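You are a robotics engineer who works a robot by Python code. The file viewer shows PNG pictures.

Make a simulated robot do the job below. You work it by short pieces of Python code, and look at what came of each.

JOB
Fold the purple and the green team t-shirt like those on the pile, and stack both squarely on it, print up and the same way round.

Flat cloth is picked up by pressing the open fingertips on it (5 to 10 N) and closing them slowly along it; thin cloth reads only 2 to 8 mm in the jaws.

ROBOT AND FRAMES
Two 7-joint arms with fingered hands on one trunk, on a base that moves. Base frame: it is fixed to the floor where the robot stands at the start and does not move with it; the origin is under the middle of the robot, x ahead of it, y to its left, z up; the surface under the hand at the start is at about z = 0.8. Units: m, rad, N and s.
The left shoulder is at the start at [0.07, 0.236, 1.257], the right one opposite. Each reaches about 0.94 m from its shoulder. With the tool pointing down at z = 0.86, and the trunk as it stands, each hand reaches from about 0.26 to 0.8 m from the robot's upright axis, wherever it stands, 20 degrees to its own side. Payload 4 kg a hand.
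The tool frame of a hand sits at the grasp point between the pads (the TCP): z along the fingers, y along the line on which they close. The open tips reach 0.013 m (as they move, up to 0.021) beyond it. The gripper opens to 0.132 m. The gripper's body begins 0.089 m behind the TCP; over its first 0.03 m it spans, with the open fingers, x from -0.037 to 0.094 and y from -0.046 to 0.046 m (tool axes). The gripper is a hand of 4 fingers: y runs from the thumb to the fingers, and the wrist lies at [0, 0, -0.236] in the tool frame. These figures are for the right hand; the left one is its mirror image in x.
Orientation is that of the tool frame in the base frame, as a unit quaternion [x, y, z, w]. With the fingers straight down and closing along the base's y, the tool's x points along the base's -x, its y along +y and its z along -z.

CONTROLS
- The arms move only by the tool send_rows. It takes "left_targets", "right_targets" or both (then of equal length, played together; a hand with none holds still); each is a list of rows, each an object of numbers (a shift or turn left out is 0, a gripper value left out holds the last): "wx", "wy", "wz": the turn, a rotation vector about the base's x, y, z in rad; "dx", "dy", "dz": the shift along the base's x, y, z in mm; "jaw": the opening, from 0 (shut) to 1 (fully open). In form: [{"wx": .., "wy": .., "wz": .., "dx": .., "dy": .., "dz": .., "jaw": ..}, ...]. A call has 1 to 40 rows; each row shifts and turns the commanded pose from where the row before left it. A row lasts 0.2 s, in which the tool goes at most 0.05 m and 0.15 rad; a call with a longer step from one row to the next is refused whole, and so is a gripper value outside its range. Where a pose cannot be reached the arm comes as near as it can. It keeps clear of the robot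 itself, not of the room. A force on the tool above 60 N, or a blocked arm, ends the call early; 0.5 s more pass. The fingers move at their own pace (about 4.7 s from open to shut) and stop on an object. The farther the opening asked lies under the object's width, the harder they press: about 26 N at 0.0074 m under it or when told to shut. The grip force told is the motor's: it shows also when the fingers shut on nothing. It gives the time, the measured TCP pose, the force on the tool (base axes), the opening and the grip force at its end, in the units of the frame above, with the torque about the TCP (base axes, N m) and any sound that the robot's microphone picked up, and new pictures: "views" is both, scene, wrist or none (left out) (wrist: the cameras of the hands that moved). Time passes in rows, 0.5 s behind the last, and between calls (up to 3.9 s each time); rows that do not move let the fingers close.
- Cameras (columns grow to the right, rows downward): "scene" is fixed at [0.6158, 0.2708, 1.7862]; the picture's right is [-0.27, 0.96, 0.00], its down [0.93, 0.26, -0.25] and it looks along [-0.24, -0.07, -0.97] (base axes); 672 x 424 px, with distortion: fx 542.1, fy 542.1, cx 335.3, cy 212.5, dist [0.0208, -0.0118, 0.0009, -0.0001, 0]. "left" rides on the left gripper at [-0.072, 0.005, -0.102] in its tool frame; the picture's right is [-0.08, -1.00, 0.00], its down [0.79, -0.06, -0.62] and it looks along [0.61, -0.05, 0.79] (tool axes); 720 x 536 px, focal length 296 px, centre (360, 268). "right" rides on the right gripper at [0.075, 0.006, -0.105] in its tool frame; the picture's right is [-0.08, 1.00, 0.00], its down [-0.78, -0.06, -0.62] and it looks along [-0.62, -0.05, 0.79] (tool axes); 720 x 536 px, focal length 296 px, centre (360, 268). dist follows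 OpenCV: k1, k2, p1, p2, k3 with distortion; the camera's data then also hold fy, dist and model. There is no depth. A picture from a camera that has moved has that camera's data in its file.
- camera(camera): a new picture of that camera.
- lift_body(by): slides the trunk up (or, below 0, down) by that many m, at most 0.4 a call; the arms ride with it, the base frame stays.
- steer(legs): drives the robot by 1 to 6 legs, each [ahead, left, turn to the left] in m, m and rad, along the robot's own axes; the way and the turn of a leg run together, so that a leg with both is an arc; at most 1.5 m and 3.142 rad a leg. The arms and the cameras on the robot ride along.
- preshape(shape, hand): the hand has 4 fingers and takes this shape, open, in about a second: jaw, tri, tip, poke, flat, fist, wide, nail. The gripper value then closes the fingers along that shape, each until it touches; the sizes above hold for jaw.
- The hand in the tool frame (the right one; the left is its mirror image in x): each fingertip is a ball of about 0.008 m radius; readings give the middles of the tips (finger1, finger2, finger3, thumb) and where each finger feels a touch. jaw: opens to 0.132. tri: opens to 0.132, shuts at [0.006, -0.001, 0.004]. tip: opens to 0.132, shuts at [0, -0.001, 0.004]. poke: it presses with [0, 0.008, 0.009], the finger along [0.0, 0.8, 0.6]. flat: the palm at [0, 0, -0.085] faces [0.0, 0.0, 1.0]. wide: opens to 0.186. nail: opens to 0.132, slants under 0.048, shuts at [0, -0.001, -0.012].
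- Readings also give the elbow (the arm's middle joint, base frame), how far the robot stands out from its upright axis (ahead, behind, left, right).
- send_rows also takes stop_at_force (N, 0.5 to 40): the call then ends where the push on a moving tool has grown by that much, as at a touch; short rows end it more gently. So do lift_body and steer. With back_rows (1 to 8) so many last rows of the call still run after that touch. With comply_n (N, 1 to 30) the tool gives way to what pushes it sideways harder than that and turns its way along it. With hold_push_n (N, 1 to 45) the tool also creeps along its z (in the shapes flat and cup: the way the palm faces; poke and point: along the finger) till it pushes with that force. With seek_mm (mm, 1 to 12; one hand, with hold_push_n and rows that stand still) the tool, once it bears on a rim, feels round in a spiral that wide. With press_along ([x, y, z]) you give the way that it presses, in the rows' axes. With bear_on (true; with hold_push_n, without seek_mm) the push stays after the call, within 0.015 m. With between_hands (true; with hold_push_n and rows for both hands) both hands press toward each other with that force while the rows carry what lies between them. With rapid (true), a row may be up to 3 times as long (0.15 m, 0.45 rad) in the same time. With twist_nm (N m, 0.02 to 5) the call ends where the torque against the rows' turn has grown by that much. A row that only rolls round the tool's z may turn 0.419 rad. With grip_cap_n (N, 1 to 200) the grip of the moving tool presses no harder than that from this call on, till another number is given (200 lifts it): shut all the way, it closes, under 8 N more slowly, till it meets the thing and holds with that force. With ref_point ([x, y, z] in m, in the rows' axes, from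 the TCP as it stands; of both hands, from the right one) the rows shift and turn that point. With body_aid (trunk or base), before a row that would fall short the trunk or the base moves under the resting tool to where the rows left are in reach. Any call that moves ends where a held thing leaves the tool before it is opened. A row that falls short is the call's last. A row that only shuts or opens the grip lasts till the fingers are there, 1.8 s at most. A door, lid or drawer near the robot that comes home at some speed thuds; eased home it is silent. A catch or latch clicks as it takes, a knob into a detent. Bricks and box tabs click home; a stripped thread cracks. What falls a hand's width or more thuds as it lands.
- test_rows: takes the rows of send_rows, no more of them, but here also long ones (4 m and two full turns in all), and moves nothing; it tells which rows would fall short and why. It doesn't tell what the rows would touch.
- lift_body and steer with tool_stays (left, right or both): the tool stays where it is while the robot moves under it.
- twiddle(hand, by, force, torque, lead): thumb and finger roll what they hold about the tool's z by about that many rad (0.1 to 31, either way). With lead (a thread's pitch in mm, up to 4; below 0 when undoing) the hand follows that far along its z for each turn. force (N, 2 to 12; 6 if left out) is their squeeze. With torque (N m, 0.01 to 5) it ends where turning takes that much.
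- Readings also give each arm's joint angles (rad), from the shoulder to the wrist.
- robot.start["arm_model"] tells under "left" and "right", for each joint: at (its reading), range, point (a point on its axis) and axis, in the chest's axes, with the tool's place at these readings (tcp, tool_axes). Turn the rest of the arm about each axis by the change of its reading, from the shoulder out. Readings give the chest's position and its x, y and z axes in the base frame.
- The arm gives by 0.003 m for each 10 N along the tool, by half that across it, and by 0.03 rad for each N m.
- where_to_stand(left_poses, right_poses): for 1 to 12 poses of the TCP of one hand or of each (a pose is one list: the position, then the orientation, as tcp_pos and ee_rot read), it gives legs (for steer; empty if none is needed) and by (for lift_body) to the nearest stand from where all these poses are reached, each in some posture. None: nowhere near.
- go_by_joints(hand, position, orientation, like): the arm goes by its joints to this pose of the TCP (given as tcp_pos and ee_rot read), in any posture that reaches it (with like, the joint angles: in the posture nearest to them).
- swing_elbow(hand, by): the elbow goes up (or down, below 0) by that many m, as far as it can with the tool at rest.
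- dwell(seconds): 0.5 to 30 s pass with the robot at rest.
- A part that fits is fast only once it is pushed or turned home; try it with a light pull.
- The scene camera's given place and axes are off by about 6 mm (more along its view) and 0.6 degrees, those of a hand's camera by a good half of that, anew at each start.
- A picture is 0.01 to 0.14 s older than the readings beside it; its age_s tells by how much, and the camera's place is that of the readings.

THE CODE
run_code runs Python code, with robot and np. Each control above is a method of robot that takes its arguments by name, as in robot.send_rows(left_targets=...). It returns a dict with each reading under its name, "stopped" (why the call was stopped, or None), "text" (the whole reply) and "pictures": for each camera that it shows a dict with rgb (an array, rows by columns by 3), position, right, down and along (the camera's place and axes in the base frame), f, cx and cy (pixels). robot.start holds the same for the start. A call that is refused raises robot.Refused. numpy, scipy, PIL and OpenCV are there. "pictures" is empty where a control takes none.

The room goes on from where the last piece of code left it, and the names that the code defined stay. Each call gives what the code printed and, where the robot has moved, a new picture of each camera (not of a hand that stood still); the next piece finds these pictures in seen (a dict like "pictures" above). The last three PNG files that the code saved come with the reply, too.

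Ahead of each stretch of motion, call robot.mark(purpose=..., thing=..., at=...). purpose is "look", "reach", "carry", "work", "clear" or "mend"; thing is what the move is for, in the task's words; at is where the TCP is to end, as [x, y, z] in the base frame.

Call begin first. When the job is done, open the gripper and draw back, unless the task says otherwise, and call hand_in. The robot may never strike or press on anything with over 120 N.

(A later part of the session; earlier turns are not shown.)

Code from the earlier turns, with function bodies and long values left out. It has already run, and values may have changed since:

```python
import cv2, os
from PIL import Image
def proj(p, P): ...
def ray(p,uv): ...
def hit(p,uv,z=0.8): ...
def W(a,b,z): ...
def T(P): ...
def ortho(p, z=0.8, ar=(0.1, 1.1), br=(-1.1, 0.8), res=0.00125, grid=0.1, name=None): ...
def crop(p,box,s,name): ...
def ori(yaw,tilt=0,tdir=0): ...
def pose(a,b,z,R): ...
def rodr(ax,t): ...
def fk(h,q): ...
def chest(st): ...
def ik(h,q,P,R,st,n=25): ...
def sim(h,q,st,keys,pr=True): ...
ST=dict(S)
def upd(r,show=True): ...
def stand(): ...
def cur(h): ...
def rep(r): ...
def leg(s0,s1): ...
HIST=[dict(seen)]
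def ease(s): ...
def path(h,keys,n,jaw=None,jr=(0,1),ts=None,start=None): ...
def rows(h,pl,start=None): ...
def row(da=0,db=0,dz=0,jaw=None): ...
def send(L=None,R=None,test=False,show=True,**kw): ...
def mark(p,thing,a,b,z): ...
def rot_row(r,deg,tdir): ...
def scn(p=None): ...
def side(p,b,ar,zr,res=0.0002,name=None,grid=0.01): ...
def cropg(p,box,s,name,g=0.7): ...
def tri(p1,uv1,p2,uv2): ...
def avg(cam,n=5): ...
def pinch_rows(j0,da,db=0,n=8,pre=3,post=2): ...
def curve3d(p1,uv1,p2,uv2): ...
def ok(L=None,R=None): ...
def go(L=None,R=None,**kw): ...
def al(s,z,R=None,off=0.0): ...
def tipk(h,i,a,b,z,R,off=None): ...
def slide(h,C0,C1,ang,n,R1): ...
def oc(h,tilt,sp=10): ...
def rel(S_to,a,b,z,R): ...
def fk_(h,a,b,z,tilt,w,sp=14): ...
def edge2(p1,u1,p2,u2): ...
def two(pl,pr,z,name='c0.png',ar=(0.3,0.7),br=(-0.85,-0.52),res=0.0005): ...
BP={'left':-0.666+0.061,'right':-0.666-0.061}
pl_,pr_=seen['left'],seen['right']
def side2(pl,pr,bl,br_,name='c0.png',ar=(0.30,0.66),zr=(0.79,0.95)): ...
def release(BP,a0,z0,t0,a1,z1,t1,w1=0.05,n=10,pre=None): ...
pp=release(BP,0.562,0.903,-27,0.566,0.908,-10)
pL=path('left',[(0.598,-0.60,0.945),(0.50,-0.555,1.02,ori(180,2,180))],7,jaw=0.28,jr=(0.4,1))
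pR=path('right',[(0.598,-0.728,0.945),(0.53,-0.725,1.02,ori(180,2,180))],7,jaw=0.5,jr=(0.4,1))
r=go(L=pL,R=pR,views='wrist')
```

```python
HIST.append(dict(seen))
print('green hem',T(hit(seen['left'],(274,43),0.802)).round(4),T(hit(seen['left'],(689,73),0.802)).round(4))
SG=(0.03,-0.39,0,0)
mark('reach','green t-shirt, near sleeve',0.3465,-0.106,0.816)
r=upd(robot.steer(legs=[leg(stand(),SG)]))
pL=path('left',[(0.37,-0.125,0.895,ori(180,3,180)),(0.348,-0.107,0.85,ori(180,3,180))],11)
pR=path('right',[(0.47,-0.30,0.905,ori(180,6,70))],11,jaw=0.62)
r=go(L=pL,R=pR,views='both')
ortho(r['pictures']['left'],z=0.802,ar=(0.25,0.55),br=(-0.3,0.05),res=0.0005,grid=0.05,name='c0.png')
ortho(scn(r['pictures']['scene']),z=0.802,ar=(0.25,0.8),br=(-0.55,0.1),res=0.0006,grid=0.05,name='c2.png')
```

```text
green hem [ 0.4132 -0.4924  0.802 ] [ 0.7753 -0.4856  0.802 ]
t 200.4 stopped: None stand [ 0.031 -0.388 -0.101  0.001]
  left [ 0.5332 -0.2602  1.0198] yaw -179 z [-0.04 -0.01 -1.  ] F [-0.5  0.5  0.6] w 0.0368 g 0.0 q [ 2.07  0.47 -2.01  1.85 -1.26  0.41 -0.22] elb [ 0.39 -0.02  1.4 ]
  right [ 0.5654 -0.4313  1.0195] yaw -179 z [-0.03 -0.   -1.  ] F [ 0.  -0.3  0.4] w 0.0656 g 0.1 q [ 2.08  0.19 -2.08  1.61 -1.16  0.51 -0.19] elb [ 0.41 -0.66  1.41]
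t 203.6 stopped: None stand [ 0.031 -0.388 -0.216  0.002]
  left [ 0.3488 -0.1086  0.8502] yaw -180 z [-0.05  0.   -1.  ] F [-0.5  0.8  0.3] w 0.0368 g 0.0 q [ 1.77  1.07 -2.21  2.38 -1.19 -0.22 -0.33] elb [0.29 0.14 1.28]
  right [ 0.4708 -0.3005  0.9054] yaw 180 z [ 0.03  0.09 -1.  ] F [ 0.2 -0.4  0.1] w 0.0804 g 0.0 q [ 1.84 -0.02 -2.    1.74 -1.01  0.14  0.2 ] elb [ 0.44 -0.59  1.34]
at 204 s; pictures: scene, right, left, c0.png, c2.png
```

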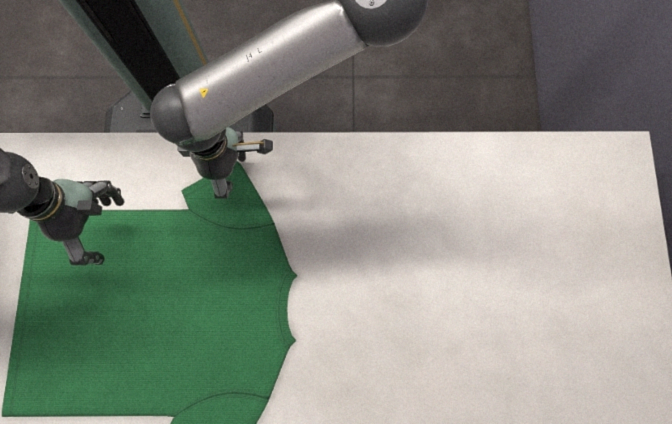

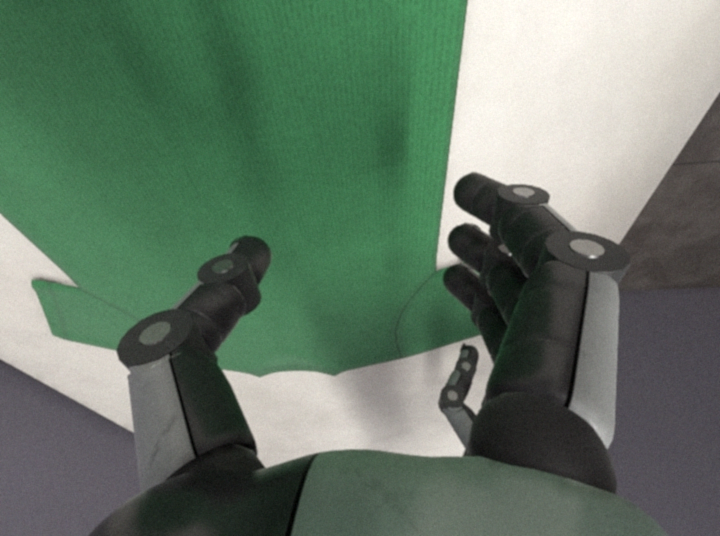

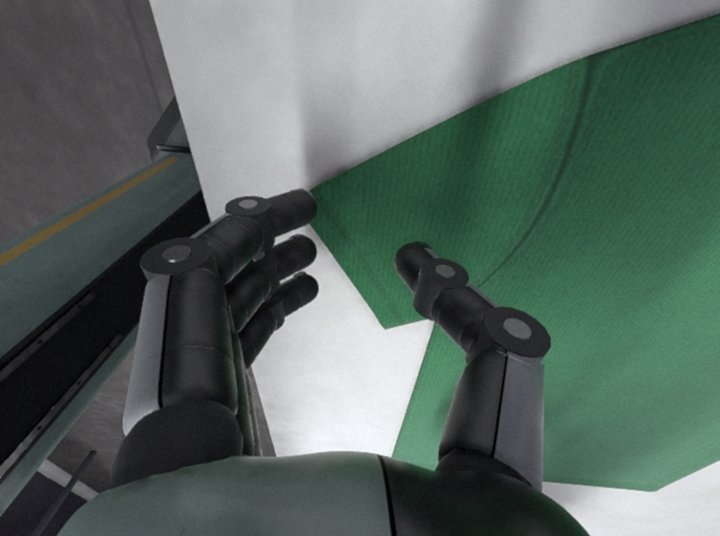

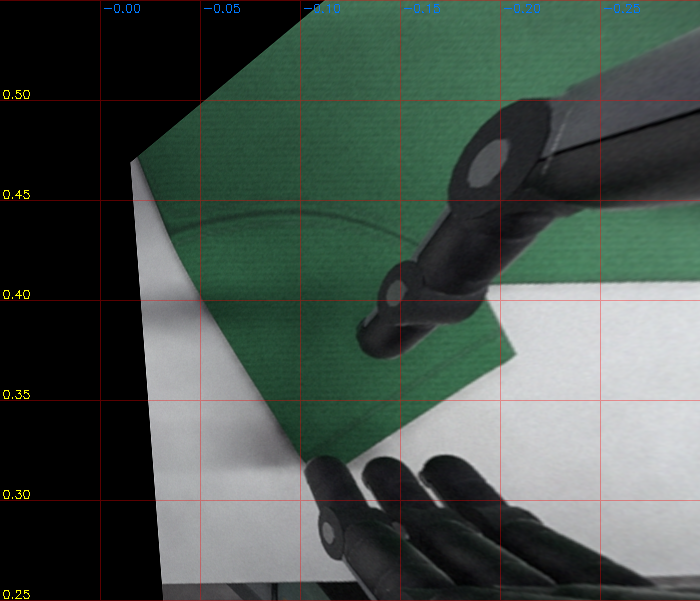

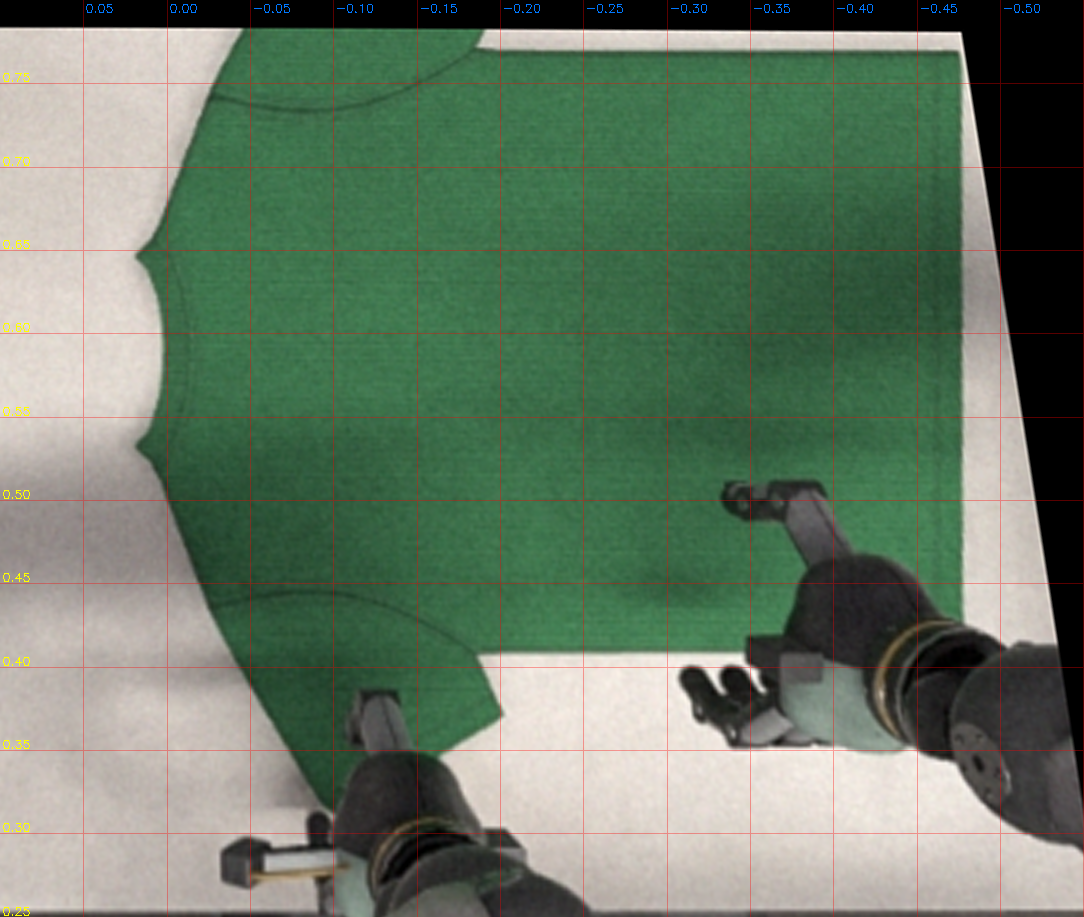

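```python
HIST.append(dict(seen))
r=go(L=path('left',[(0.3470,-0.110,0.8195)],4),show=False)
mark('work','green t-shirt, near sleeve',0.371,-0.11,0.815)
r=send(L=pinch_rows(0.28,0.025,pre=4),hold_push_n=7,grip_cap_n=15,views='both')
print(ST['left_fingertips'])
cropg(r['pictures']['left'],(200,120,520,420),3,'c1.png')
ortho(scn(r['pictures']['scene']),z=0.802,ar=(0.25,0.8),br=(-0.55,0.1),res=0.0006,grid=0.05,name='c2.png')
```

```text
t 208.1 stopped: None stand [ 0.031 -0.388 -0.216  0.   ]
  left [ 0.3703 -0.1102  0.8149] yaw 180 z [-0.06  0.   -1.  ] F [-2.4 -0.   9.5] w 0.0066 g 15.3 q [ 1.64  1.02 -2.15  2.25 -1.15 -0.25 -0.41] elb [0.3  0.13 1.25]
  right [ 0.4702 -0.3006  0.9049] yaw 180 z [ 0.03  0.09 -1.  ] F [ 0.1 -0.5 -0.2] w 0.0804 g 0.3 q [ 1.84 -0.02 -2.    1.74 -1.01  0.14  0.2 ] elb [ 0.44 -0.59  1.34]
[[-0.0235, 0.0053, 0.002], [0.0, 0.012, 0.0038], [0.0221, 0.0044, 0.0018], [0.0, -0.0047, -0.0005]]
at 208 s; pictures: scene, left, c1.png, c2.png
```

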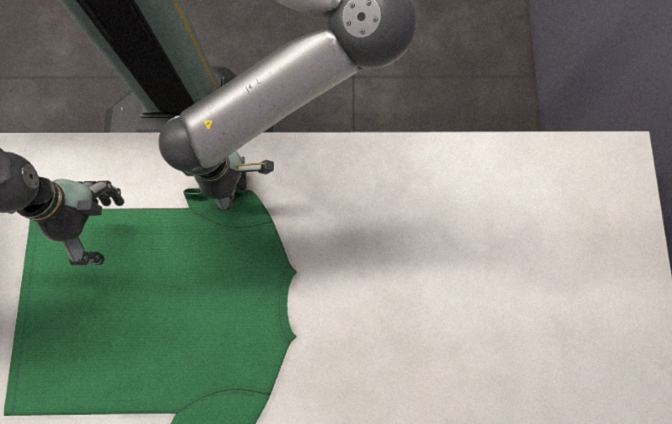

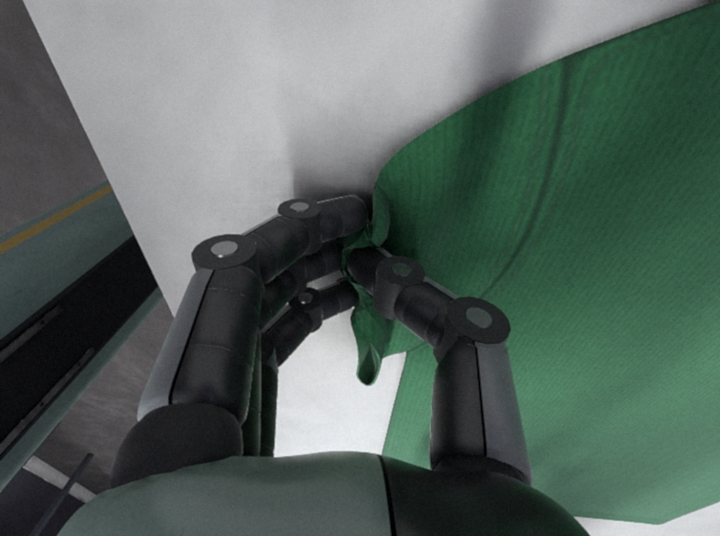

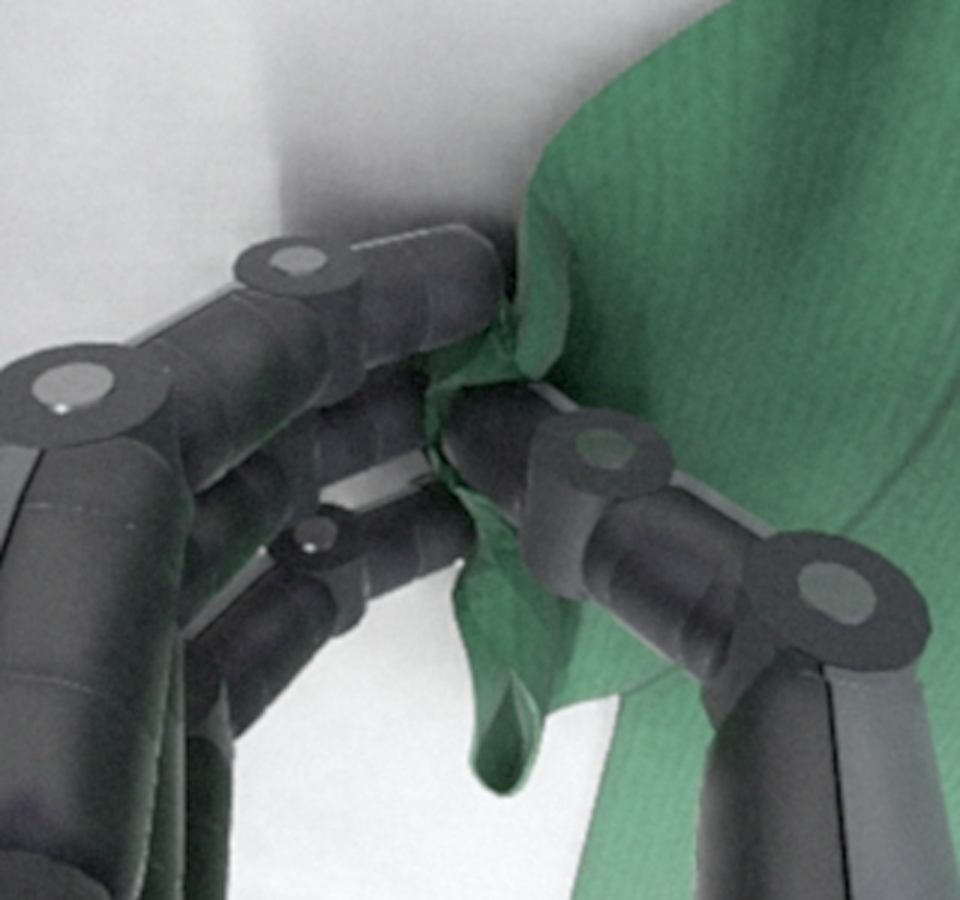

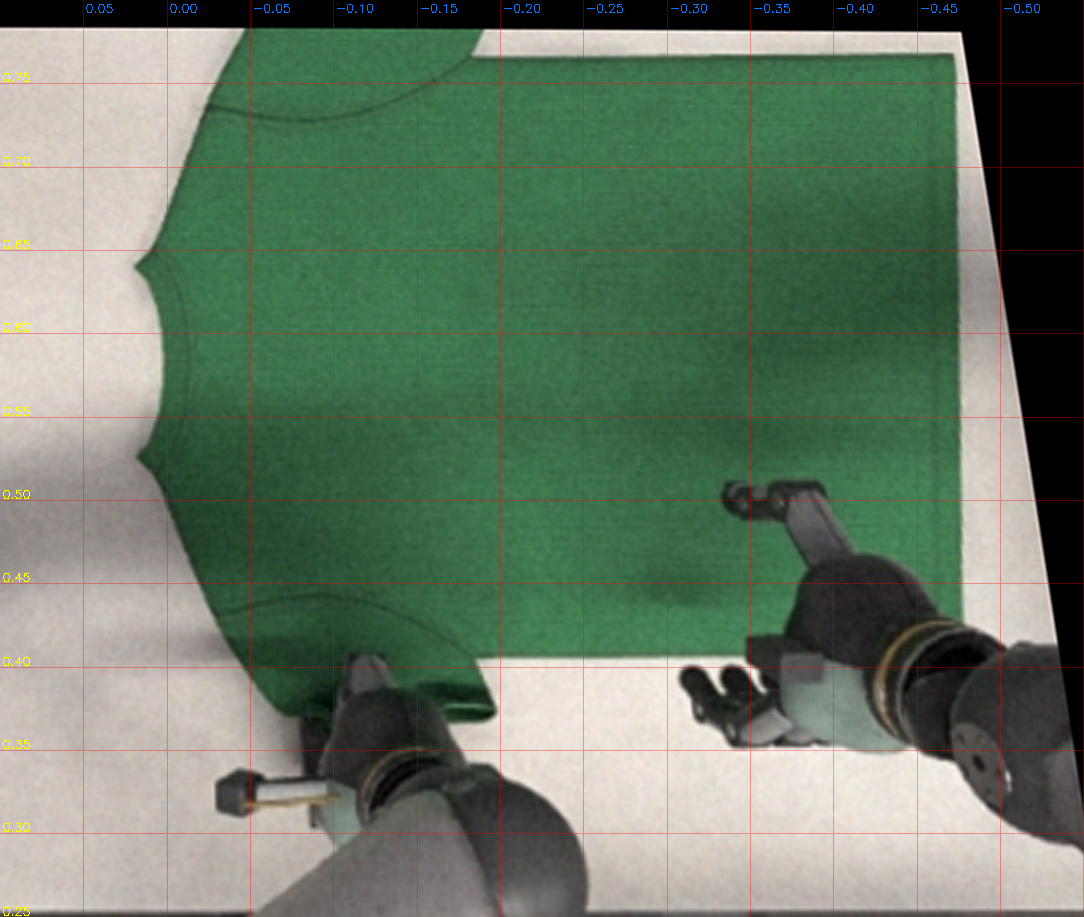

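```python
HIST.append(dict(seen))
mark('work','green t-shirt, near side fold',0.58,-0.105,0.83)
pL=path('left',[(0.381,-0.109,0.847),(0.403,-0.107,0.877,ori(180,4,180)),(0.437,-0.105,0.899,ori(180,6,180)),(0.475,-0.104,0.906,ori(180,9,180)),(0.512,-0.103,0.902,ori(180,12,180))],12)
r=go(L=pL,views='both')
Image.fromarray(robot.camera(camera='right')['pictures']['right']['rgb']).save('c0.png')
ortho(scn(r['pictures']['scene']),z=0.802,ar=(0.25,0.8),br=(-0.55,0.1),res=0.0006,grid=0.05,name='c2.png')
```

```text
t 211.0 stopped: None stand [ 0.031 -0.388 -0.216  0.   ]
  left [ 0.5134 -0.1029  0.8997] yaw -180 z [-0.2   0.   -0.98] F [-0.6  0.7  0.2] w 0.0006 g 15.1 q [ 1.84  0.76 -2.12  1.73 -1.31  0.29 -0.65] elb [0.36 0.07 1.31]
  right [ 0.4708 -0.3002  0.9052] yaw 180 z [ 0.03  0.1  -0.99] F [ 0.1 -0.5 -0.4] w 0.0804 g 0.0 q [ 1.85 -0.02 -2.    1.75 -1.01  0.14  0.2 ] elb [ 0.44 -0.59  1.34]
at 211 s; pictures: scene, left, c0.png, c2.png
```

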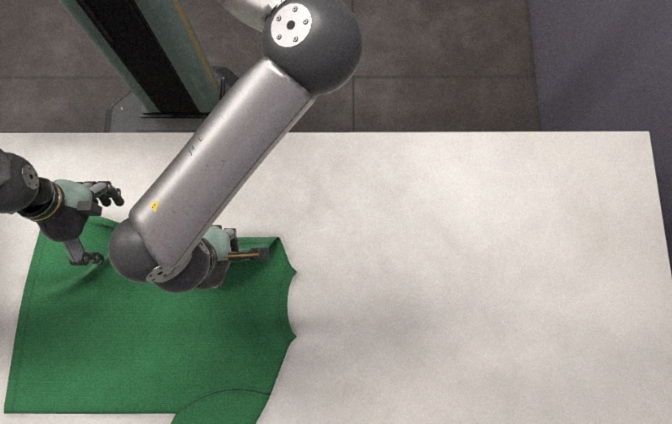

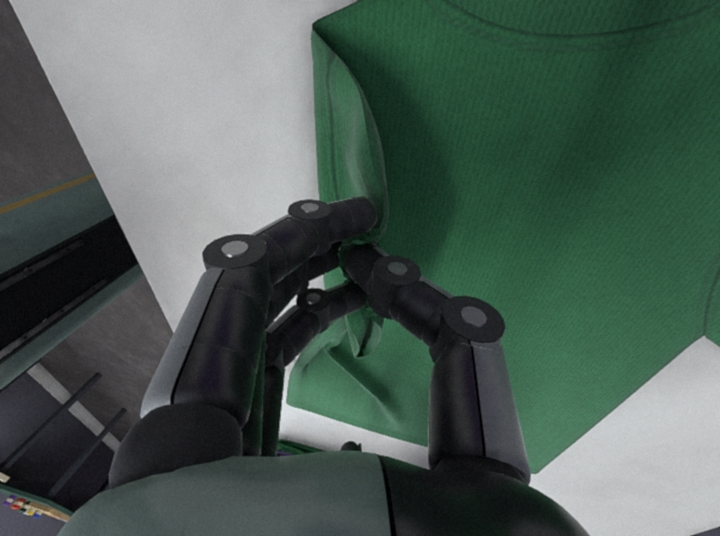

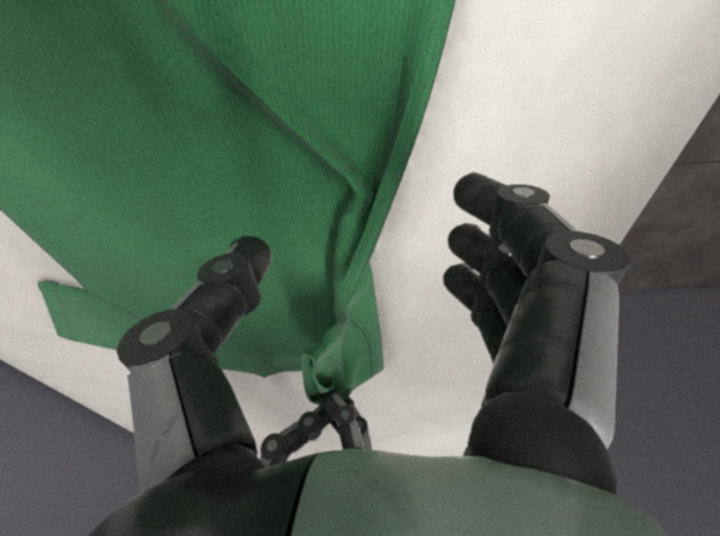

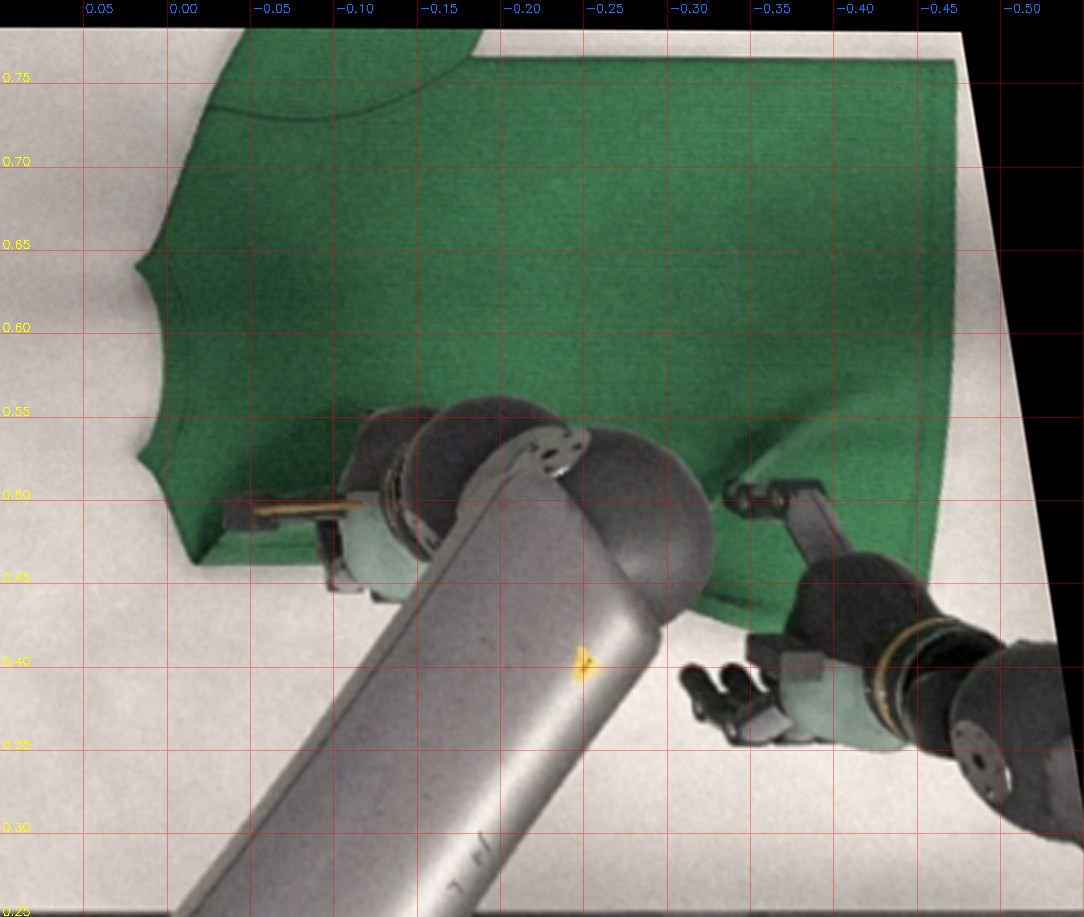

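```python
HIST.append(dict(seen))
r=go(L=path('left',[(0.521,-0.117,0.914,ori(180,12,180))],4),views='both')
pr_=robot.camera(camera='right')['pictures']['right']
cropg(pr_,(160,0,560,440),2,'c0.png')
cropg(r['pictures']['left'],(240,260,460,470),4,'c1.png')
ortho(scn(r['pictures']['scene']),z=0.802,ar=(0.25,0.8),br=(-0.55,0.1),res=0.0006,grid=0.05,name='c2.png')
```

```text
t 212.7 stopped: None stand [ 0.031 -0.388 -0.216  0.   ]
  left [ 0.5217 -0.1165  0.9137] yaw -180 z [-0.21  0.   -0.98] F [-0.5  0.9 -0.1] w 0.0006 g 15.4 q [ 1.88  0.7  -2.14  1.7  -1.3   0.35 -0.63] elb [0.37 0.05 1.32]
  right [ 0.4711 -0.3004  0.9056] yaw 180 z [ 0.03  0.09 -1.  ] F [ 0.1 -0.5 -0.3] w 0.0804 g 0.0 q [ 1.85 -0.02 -2.    1.75 -1.01  0.14  0.2 ] elb [ 0.44 -0.59  1.34]
at 213 s; pictures: scene, left, c0.png, c1.png, c2.png
```

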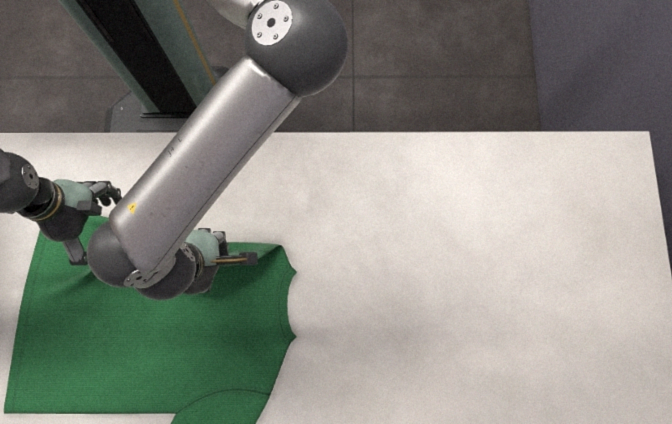

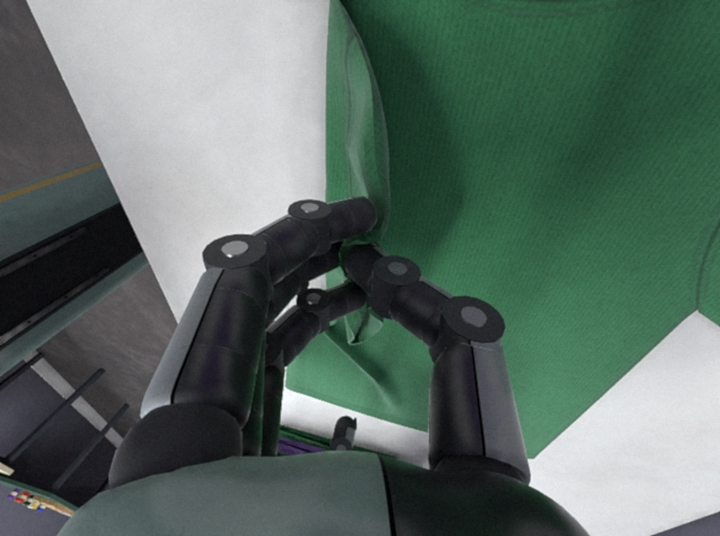

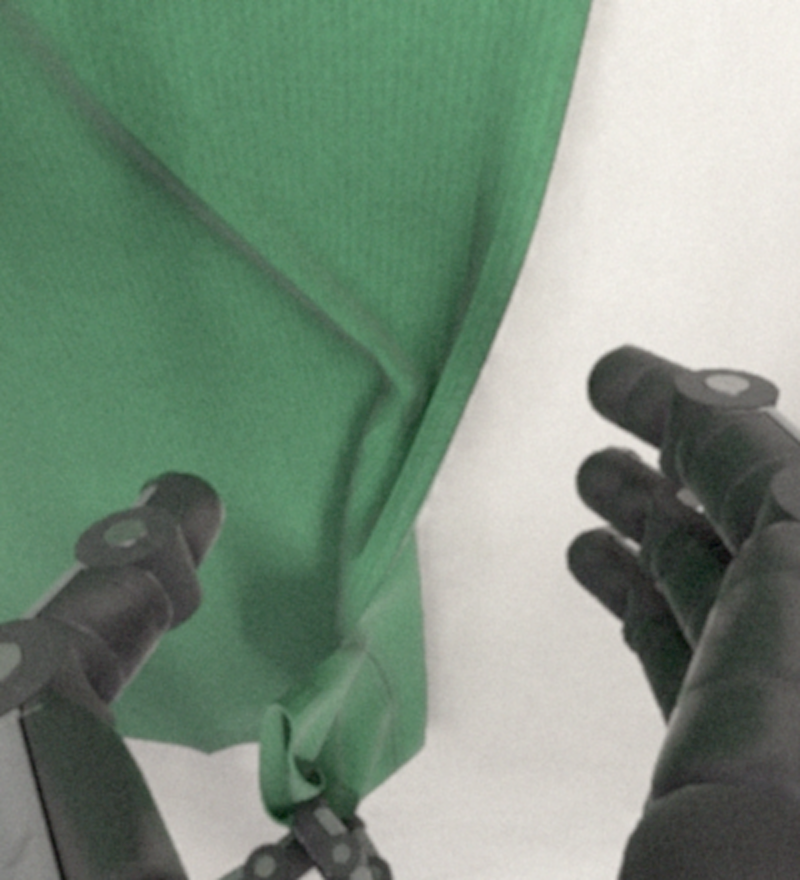

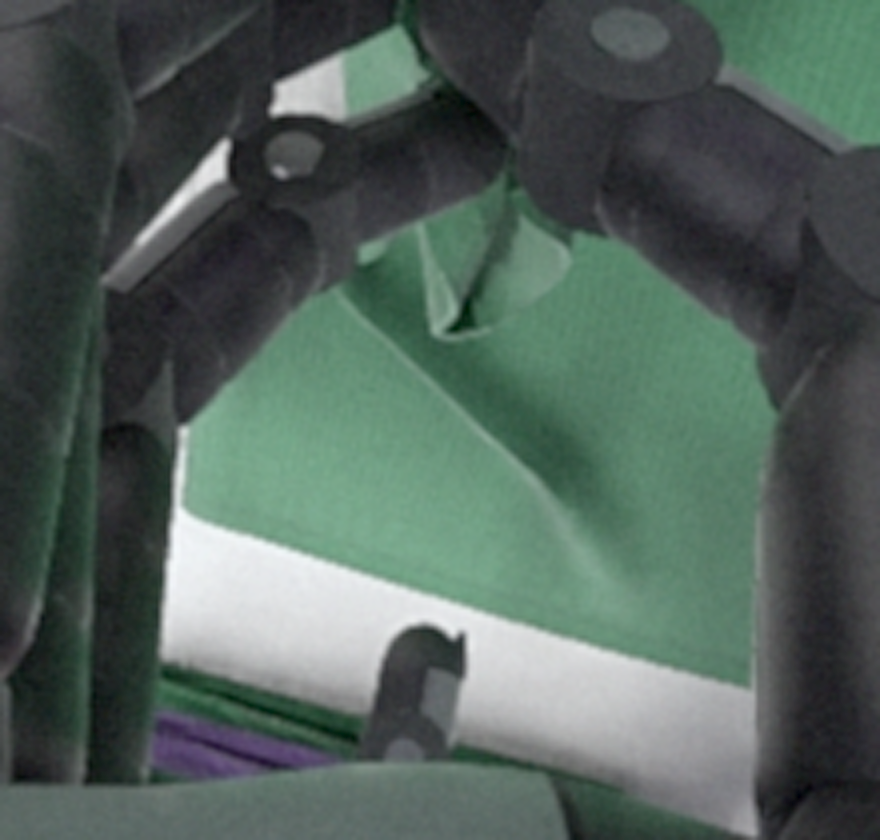

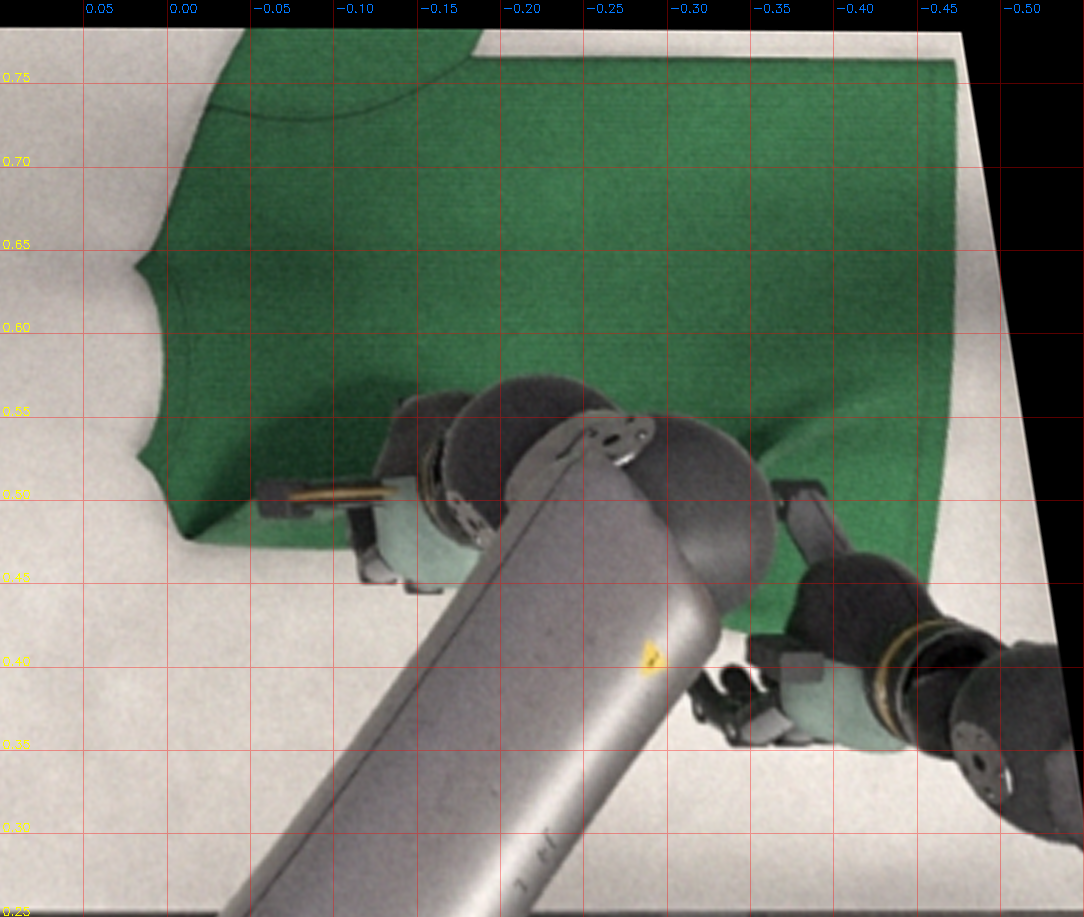

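```python
HIST.append(dict(seen))
curve3d(seen['left'],[(323,332),(305,350),(286,366)],pr_,[(456,0),(440,70),(420,135),(395,200),(367,262),(333,320)])
print('armpit',[T(hit(pr_,(333,320),z)).round(3) for z in (0.84,0.85,0.86)])
print('cross',[T(hit(pr_,(367,262),z)).round(3) for z in (0.803,0.82,0.83,0.84)])
print('kink',[T(hit(pr_,(360,192),z)).round(3) for z in (0.81,0.82,0.83)])
print('edge',[T(hit(pr_,u,z)).round(3) for u,z in [((395,200),0.825),((420,135),0.815),((440,70),0.808),((456,0),0.805)]])
```

```text
[ 0.493 -0.221  0.874] 0.6
[ 0.477 -0.251  0.872] 0.3
[ 0.45  -0.305  0.858] 0.3
armpit [array([ 0.508, -0.166,  0.84 ]), array([ 0.505, -0.179,  0.85 ]), array([ 0.502, -0.193,  0.86 ])]
cross [array([ 0.475, -0.202,  0.803]), array([ 0.474, -0.217,  0.82 ]), array([ 0.473, -0.227,  0.83 ]), array([ 0.472, -0.236,  0.84 ])]
kink [array([ 0.475, -0.277,  0.81 ]), array([ 0.474, -0.283,  0.82 ]), array([ 0.474, -0.288,  0.83 ])]
edge [array([ 0.451, -0.278,  0.825]), array([ 0.435, -0.316,  0.815]), array([ 0.425, -0.348,  0.808]), array([ 0.42 , -0.376,  0.805])]
at 213 s; pictures: none, as the robot has not moved
```

```python
Re=ori(180,15,56)
k=[tipk('right',0,0.432,-0.268,0.85,Re),tipk('right',0,0.442,-0.252,0.817,Re),tipk('right',0,0.463,-0.250,0.818,Re),tipk('right',0,0.478,-0.254,0.826,ori(180,14,45))]
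mark('work','green t-shirt, near side fold',0.53,-0.43,0.835)
r=go(R=path('right',k,11),views='both')
cropg(robot.camera(camera='left')['pictures']['left'],(240,240,460,470),4,'c1.png')
```

```text
t 215.3 stopped: None stand [ 0.031 -0.388 -0.216 -0.   ]
  left [ 0.5216 -0.1164  0.9135] yaw -180 z [-0.21 -0.   -0.98] F [-0.7  0.6  0.2] w 0.0006 g 15.0 q [ 1.88  0.7  -2.14  1.7  -1.3   0.35 -0.63] elb [0.37 0.05 1.32]
  right [ 0.5246 -0.2328  0.8444] yaw 179 z [ 0.17  0.17 -0.97] F [-0.1 -0.6 -0.6] w 0.0806 g 0.1 q [ 1.71 -0.18 -2.09  1.47 -0.88 -0.01  0.11] elb [ 0.43 -0.54  1.29]
at 215 s; pictures: scene, right, c1.png
```

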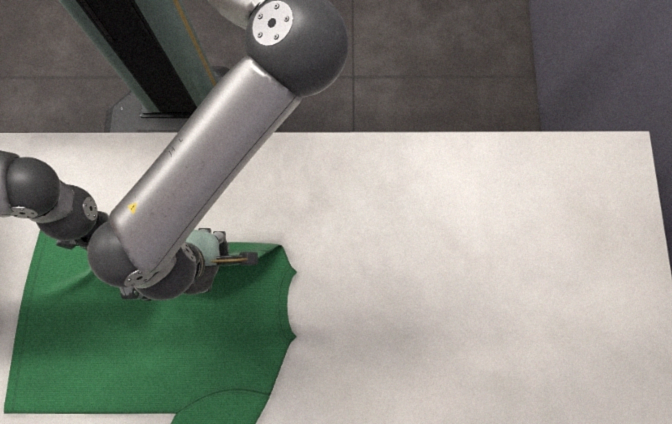

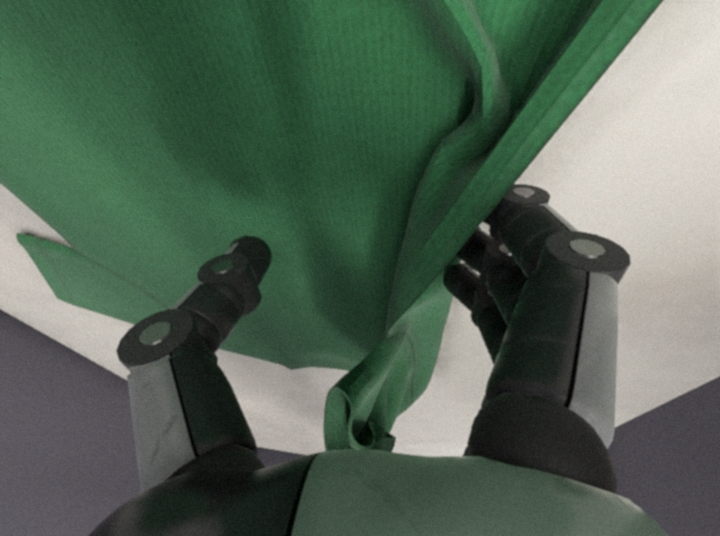

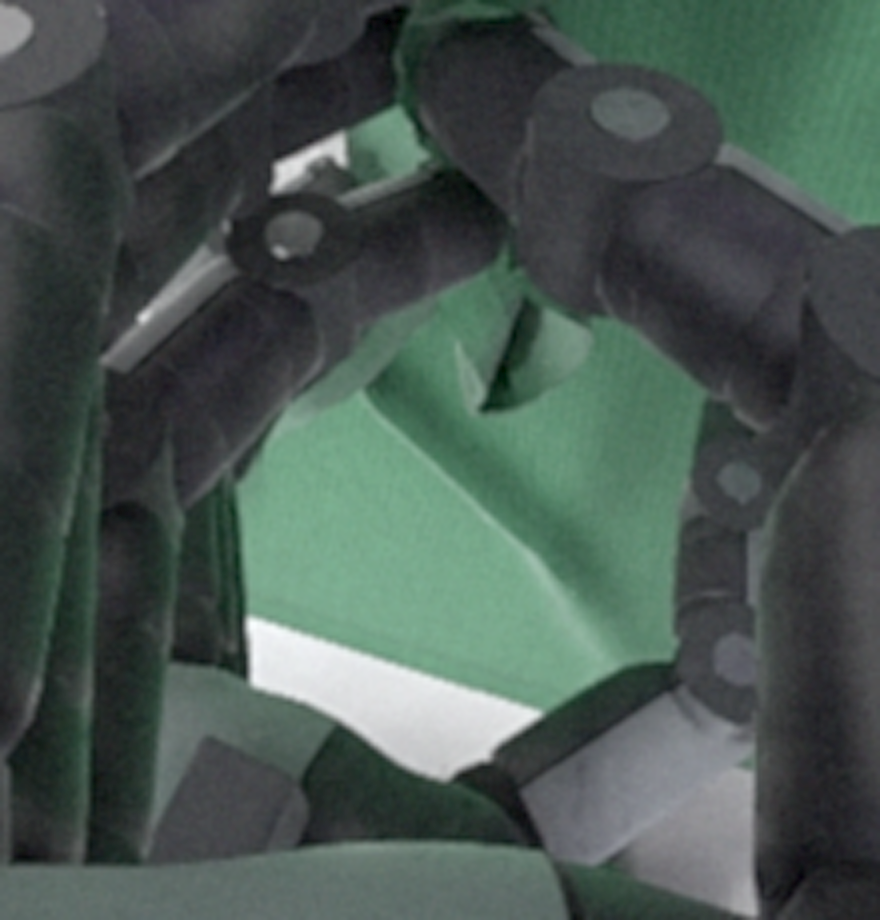

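```python
import inspect
print(cur('left')[0] if isinstance(cur('left'),tuple) else cur('left'))
print(cur('right'))
print(stand())
```

```text
[0.5336 0.03   0.9135]
(array([ 0.5682, -0.0812,  0.8444]), Rotation.from_matrix(array([[ 0.28424335, -0.951341  ,  0.11897912],
                            [-0.94304534, -0.25505454,  0.21357124],
                            [-0.17283291, -0.17290891, -0.96965524]])))
(np.float64(0.03131414137617137), np.float64(-0.38808900338694624), np.float64(-0.21554797244160706), -0.00029999999999996696)
at 215 s; pictures: none, as the robot has not moved
```

```python
ps=avg('scene',4); pr=avg('right',3); pl=avg('left',3)
ortho(scn(ps),z=0.805,ar=(0.2,0.95),br=(-0.62,0.15),res=0.0009,grid=0.05,name='c0.png')
Image.fromarray(np.hstack([pl['rgb'],pr['rgb']])).save('c1.png')
Image.fromarray(cv2.resize(ps['rgb'],None,fx=2,fy=2,interpolation=cv2.INTER_CUBIC)).save('c2.png')
print({k:v for k,v in ST.items() if 'finger' in k or 'force' in k or 'open' in k or 'grip' in k})
```

```text
{'left_wrist_force': [-0.8, 0.4, 0.2], 'left_grasp_force': 15.0, 'left_fingertips': [[-0.0236, 0.0006, 0.002], [0.0, 0.0132, 0.0059], [0.0231, 0.0008, 0.0024], [0.0, -0.0045, 0.001]], 'right_wrist_force': [0.1, -0.6, -0.6], 'right_grasp_force': 0.1, 'right_fingertips': [[0.0233, 0.0496, 0.0061], [0.0, 0.0493, 0.0059], [-0.0228, 0.0486, 0.0064], [0.0009, -0.0504, 0.0043]], 'left_mean force': [-2.49, -0.24, 9.98], 'right_mean force': [0.22, -0.44, -0.17]}
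at 215 s; pictures: c0.png, c1.png, c2.png
```

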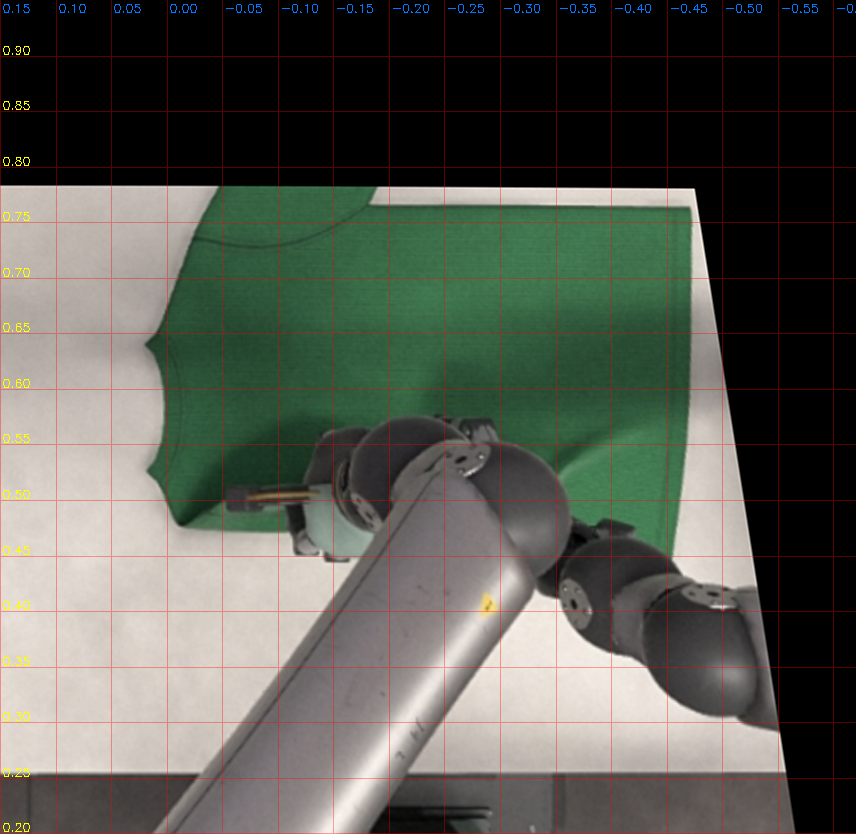

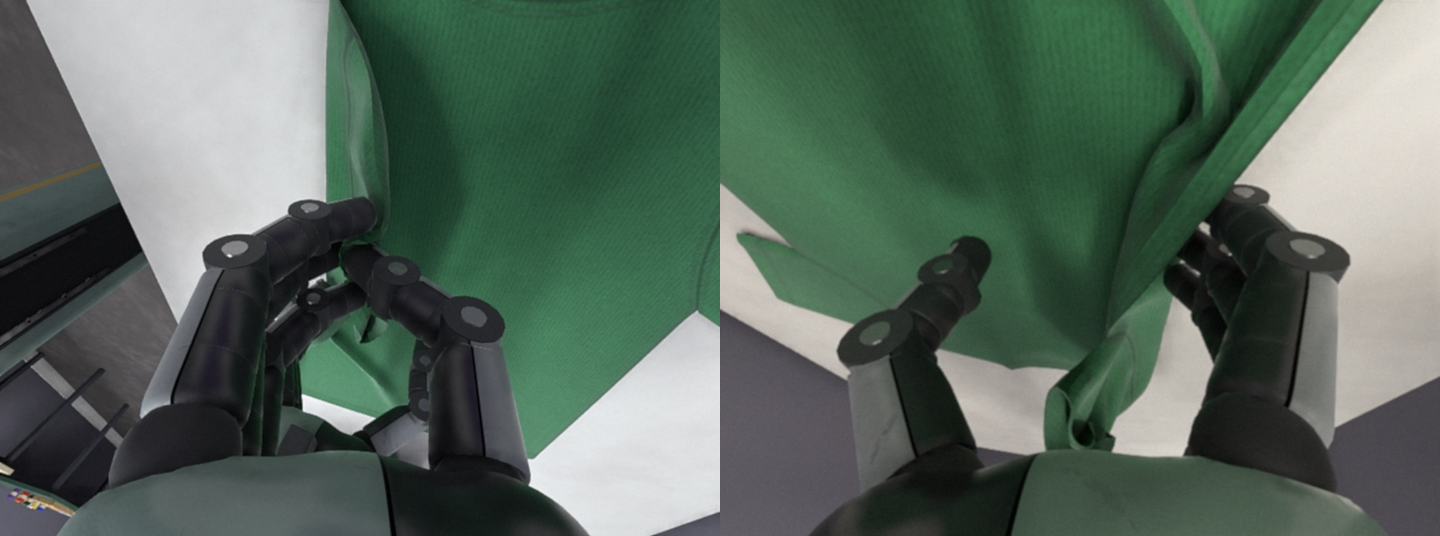

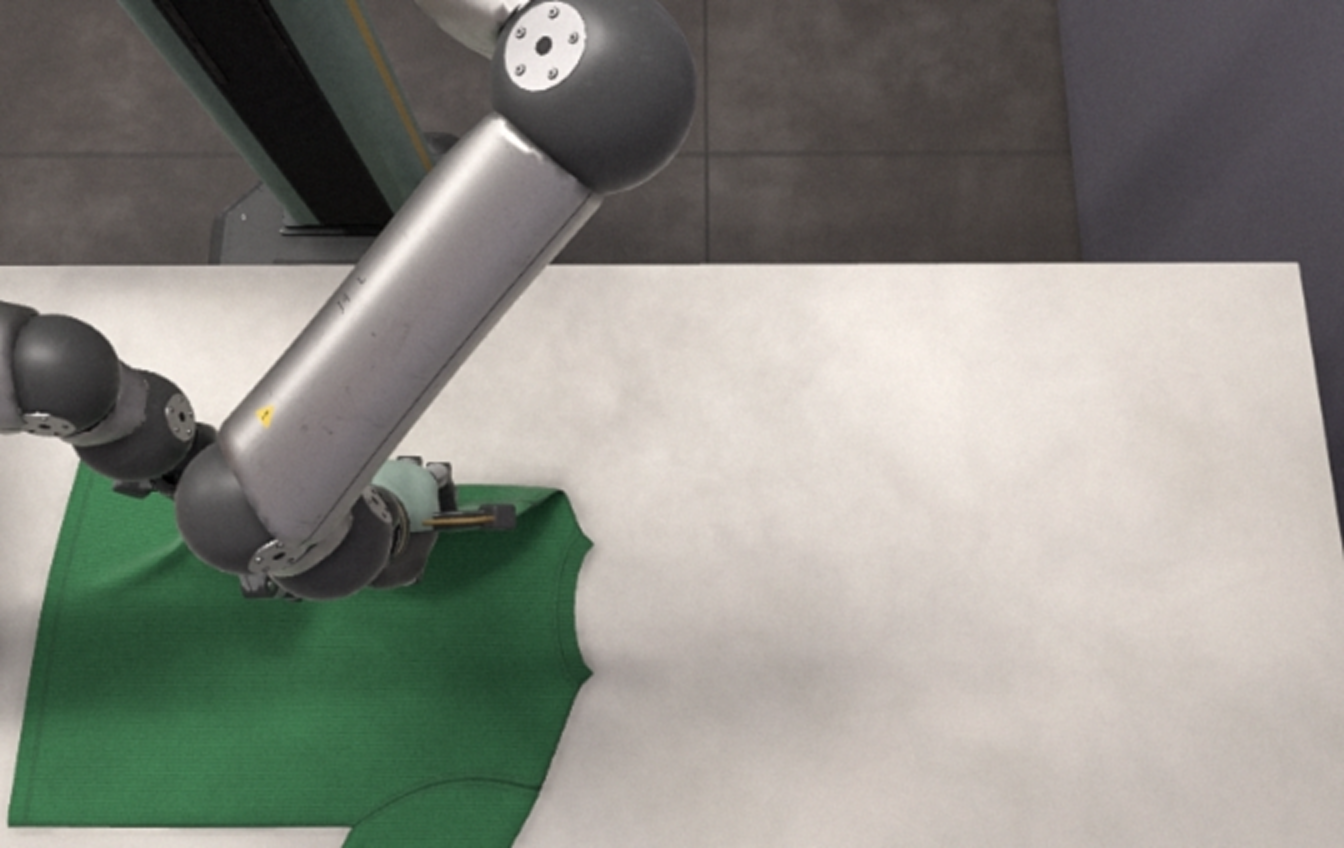

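```python
print(type(HIST),len(HIST))
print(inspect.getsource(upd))
try:
    for i,h in enumerate(HIST): 
        print(i, str(h)[:200] if not isinstance(h,dict) else list(h.keys())[:10])
except Exception as e: print(e)
for h in ['left','right']:
    P,R=cur(h)
    print(h,[T(P+R.apply(t)).round(4) for t in ST[h+'_fingertips']])
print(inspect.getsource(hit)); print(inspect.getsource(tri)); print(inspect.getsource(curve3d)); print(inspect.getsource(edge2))
```

```text
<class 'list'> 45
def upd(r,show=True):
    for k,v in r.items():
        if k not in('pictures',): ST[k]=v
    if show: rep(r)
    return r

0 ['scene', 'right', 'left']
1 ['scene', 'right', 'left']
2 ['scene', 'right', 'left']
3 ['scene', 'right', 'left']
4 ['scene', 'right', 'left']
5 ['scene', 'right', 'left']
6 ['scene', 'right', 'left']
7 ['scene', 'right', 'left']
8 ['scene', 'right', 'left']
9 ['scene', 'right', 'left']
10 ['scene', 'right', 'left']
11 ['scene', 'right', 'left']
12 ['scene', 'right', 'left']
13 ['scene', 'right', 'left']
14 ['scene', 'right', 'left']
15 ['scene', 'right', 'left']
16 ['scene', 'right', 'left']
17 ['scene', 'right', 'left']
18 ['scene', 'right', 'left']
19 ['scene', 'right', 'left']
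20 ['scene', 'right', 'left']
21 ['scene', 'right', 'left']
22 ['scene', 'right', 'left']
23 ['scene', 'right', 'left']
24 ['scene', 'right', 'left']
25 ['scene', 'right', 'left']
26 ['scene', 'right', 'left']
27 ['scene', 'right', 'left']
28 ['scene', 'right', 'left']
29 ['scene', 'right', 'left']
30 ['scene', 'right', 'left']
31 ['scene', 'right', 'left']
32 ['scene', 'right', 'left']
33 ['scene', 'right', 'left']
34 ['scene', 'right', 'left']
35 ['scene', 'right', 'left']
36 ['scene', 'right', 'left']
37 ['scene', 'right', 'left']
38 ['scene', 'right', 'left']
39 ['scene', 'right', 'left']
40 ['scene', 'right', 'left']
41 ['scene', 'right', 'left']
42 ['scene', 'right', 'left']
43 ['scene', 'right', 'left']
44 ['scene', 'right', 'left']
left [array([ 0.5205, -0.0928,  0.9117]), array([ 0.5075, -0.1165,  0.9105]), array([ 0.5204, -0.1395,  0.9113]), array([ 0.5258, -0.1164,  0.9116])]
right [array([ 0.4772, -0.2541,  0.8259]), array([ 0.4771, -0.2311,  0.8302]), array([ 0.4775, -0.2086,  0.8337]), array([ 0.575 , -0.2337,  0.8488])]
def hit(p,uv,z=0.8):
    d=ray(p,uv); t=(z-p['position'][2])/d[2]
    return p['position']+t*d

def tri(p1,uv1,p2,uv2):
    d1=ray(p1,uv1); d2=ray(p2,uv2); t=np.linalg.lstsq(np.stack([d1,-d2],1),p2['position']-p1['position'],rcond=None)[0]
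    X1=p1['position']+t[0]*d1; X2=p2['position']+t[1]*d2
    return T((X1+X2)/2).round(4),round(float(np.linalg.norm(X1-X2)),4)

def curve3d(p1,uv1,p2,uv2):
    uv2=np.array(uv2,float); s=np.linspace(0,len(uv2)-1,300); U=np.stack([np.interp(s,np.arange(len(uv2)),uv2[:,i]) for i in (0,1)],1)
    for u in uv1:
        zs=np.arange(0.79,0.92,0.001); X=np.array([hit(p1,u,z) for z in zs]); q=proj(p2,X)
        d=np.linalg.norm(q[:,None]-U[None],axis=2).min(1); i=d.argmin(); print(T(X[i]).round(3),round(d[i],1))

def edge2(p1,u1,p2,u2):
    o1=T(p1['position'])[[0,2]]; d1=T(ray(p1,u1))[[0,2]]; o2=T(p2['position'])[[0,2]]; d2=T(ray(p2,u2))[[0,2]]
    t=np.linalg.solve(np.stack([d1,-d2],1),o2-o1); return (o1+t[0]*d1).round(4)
at 215 s; pictures: none, as the robot has not moved
```

```python
k1=tipk('right',0,0.481,-0.33,0.824,ori(180,11,55)); k2=tipk('right',0,0.483,-0.425,0.825,ori(180,7,65))
print(k1[:3],k2[:3])
mark('work','green t-shirt: near side fold',*k2[:3])
r=go(R=path('right',[k1,k2],13))
ps=avg('scene',4); pr=avg('right',3); pl=avg('left',3)
ortho(scn(ps),z=0.805,ar=(0.3,0.8),br=(-0.56,0.08),res=0.0007,grid=0.05,name='c0.png')
```

```text
(np.float64(0.5294314536710858), np.float64(-0.3083688571104247), np.float64(0.8390581523632963)) (np.float64(0.532153270408554), np.float64(-0.40265801470045276), np.float64(0.8361826517883012))
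t 218.3 stopped: None stand [ 0.031 -0.388 -0.216 -0.002]
  left [ 0.5214 -0.1166  0.9135] yaw -180 z [-0.21  0.   -0.98] F [-0.8  0.6  0. ] w 0.0006 g 14.7 q [ 1.88  0.71 -2.14  1.71 -1.3   0.35 -0.63] elb [0.37 0.05 1.32]
  right [ 0.5319 -0.4028  0.8357] yaw 180 z [ 0.05  0.12 -0.99] F [-0.1 -0.5 -0.4] w 0.0806 g 0.1 q [ 1.77  0.19 -2.19  1.72 -0.85  0.07 -0.06] elb [ 0.44 -0.67  1.3 ]
at 218 s; pictures: scene, right, c0.png
```

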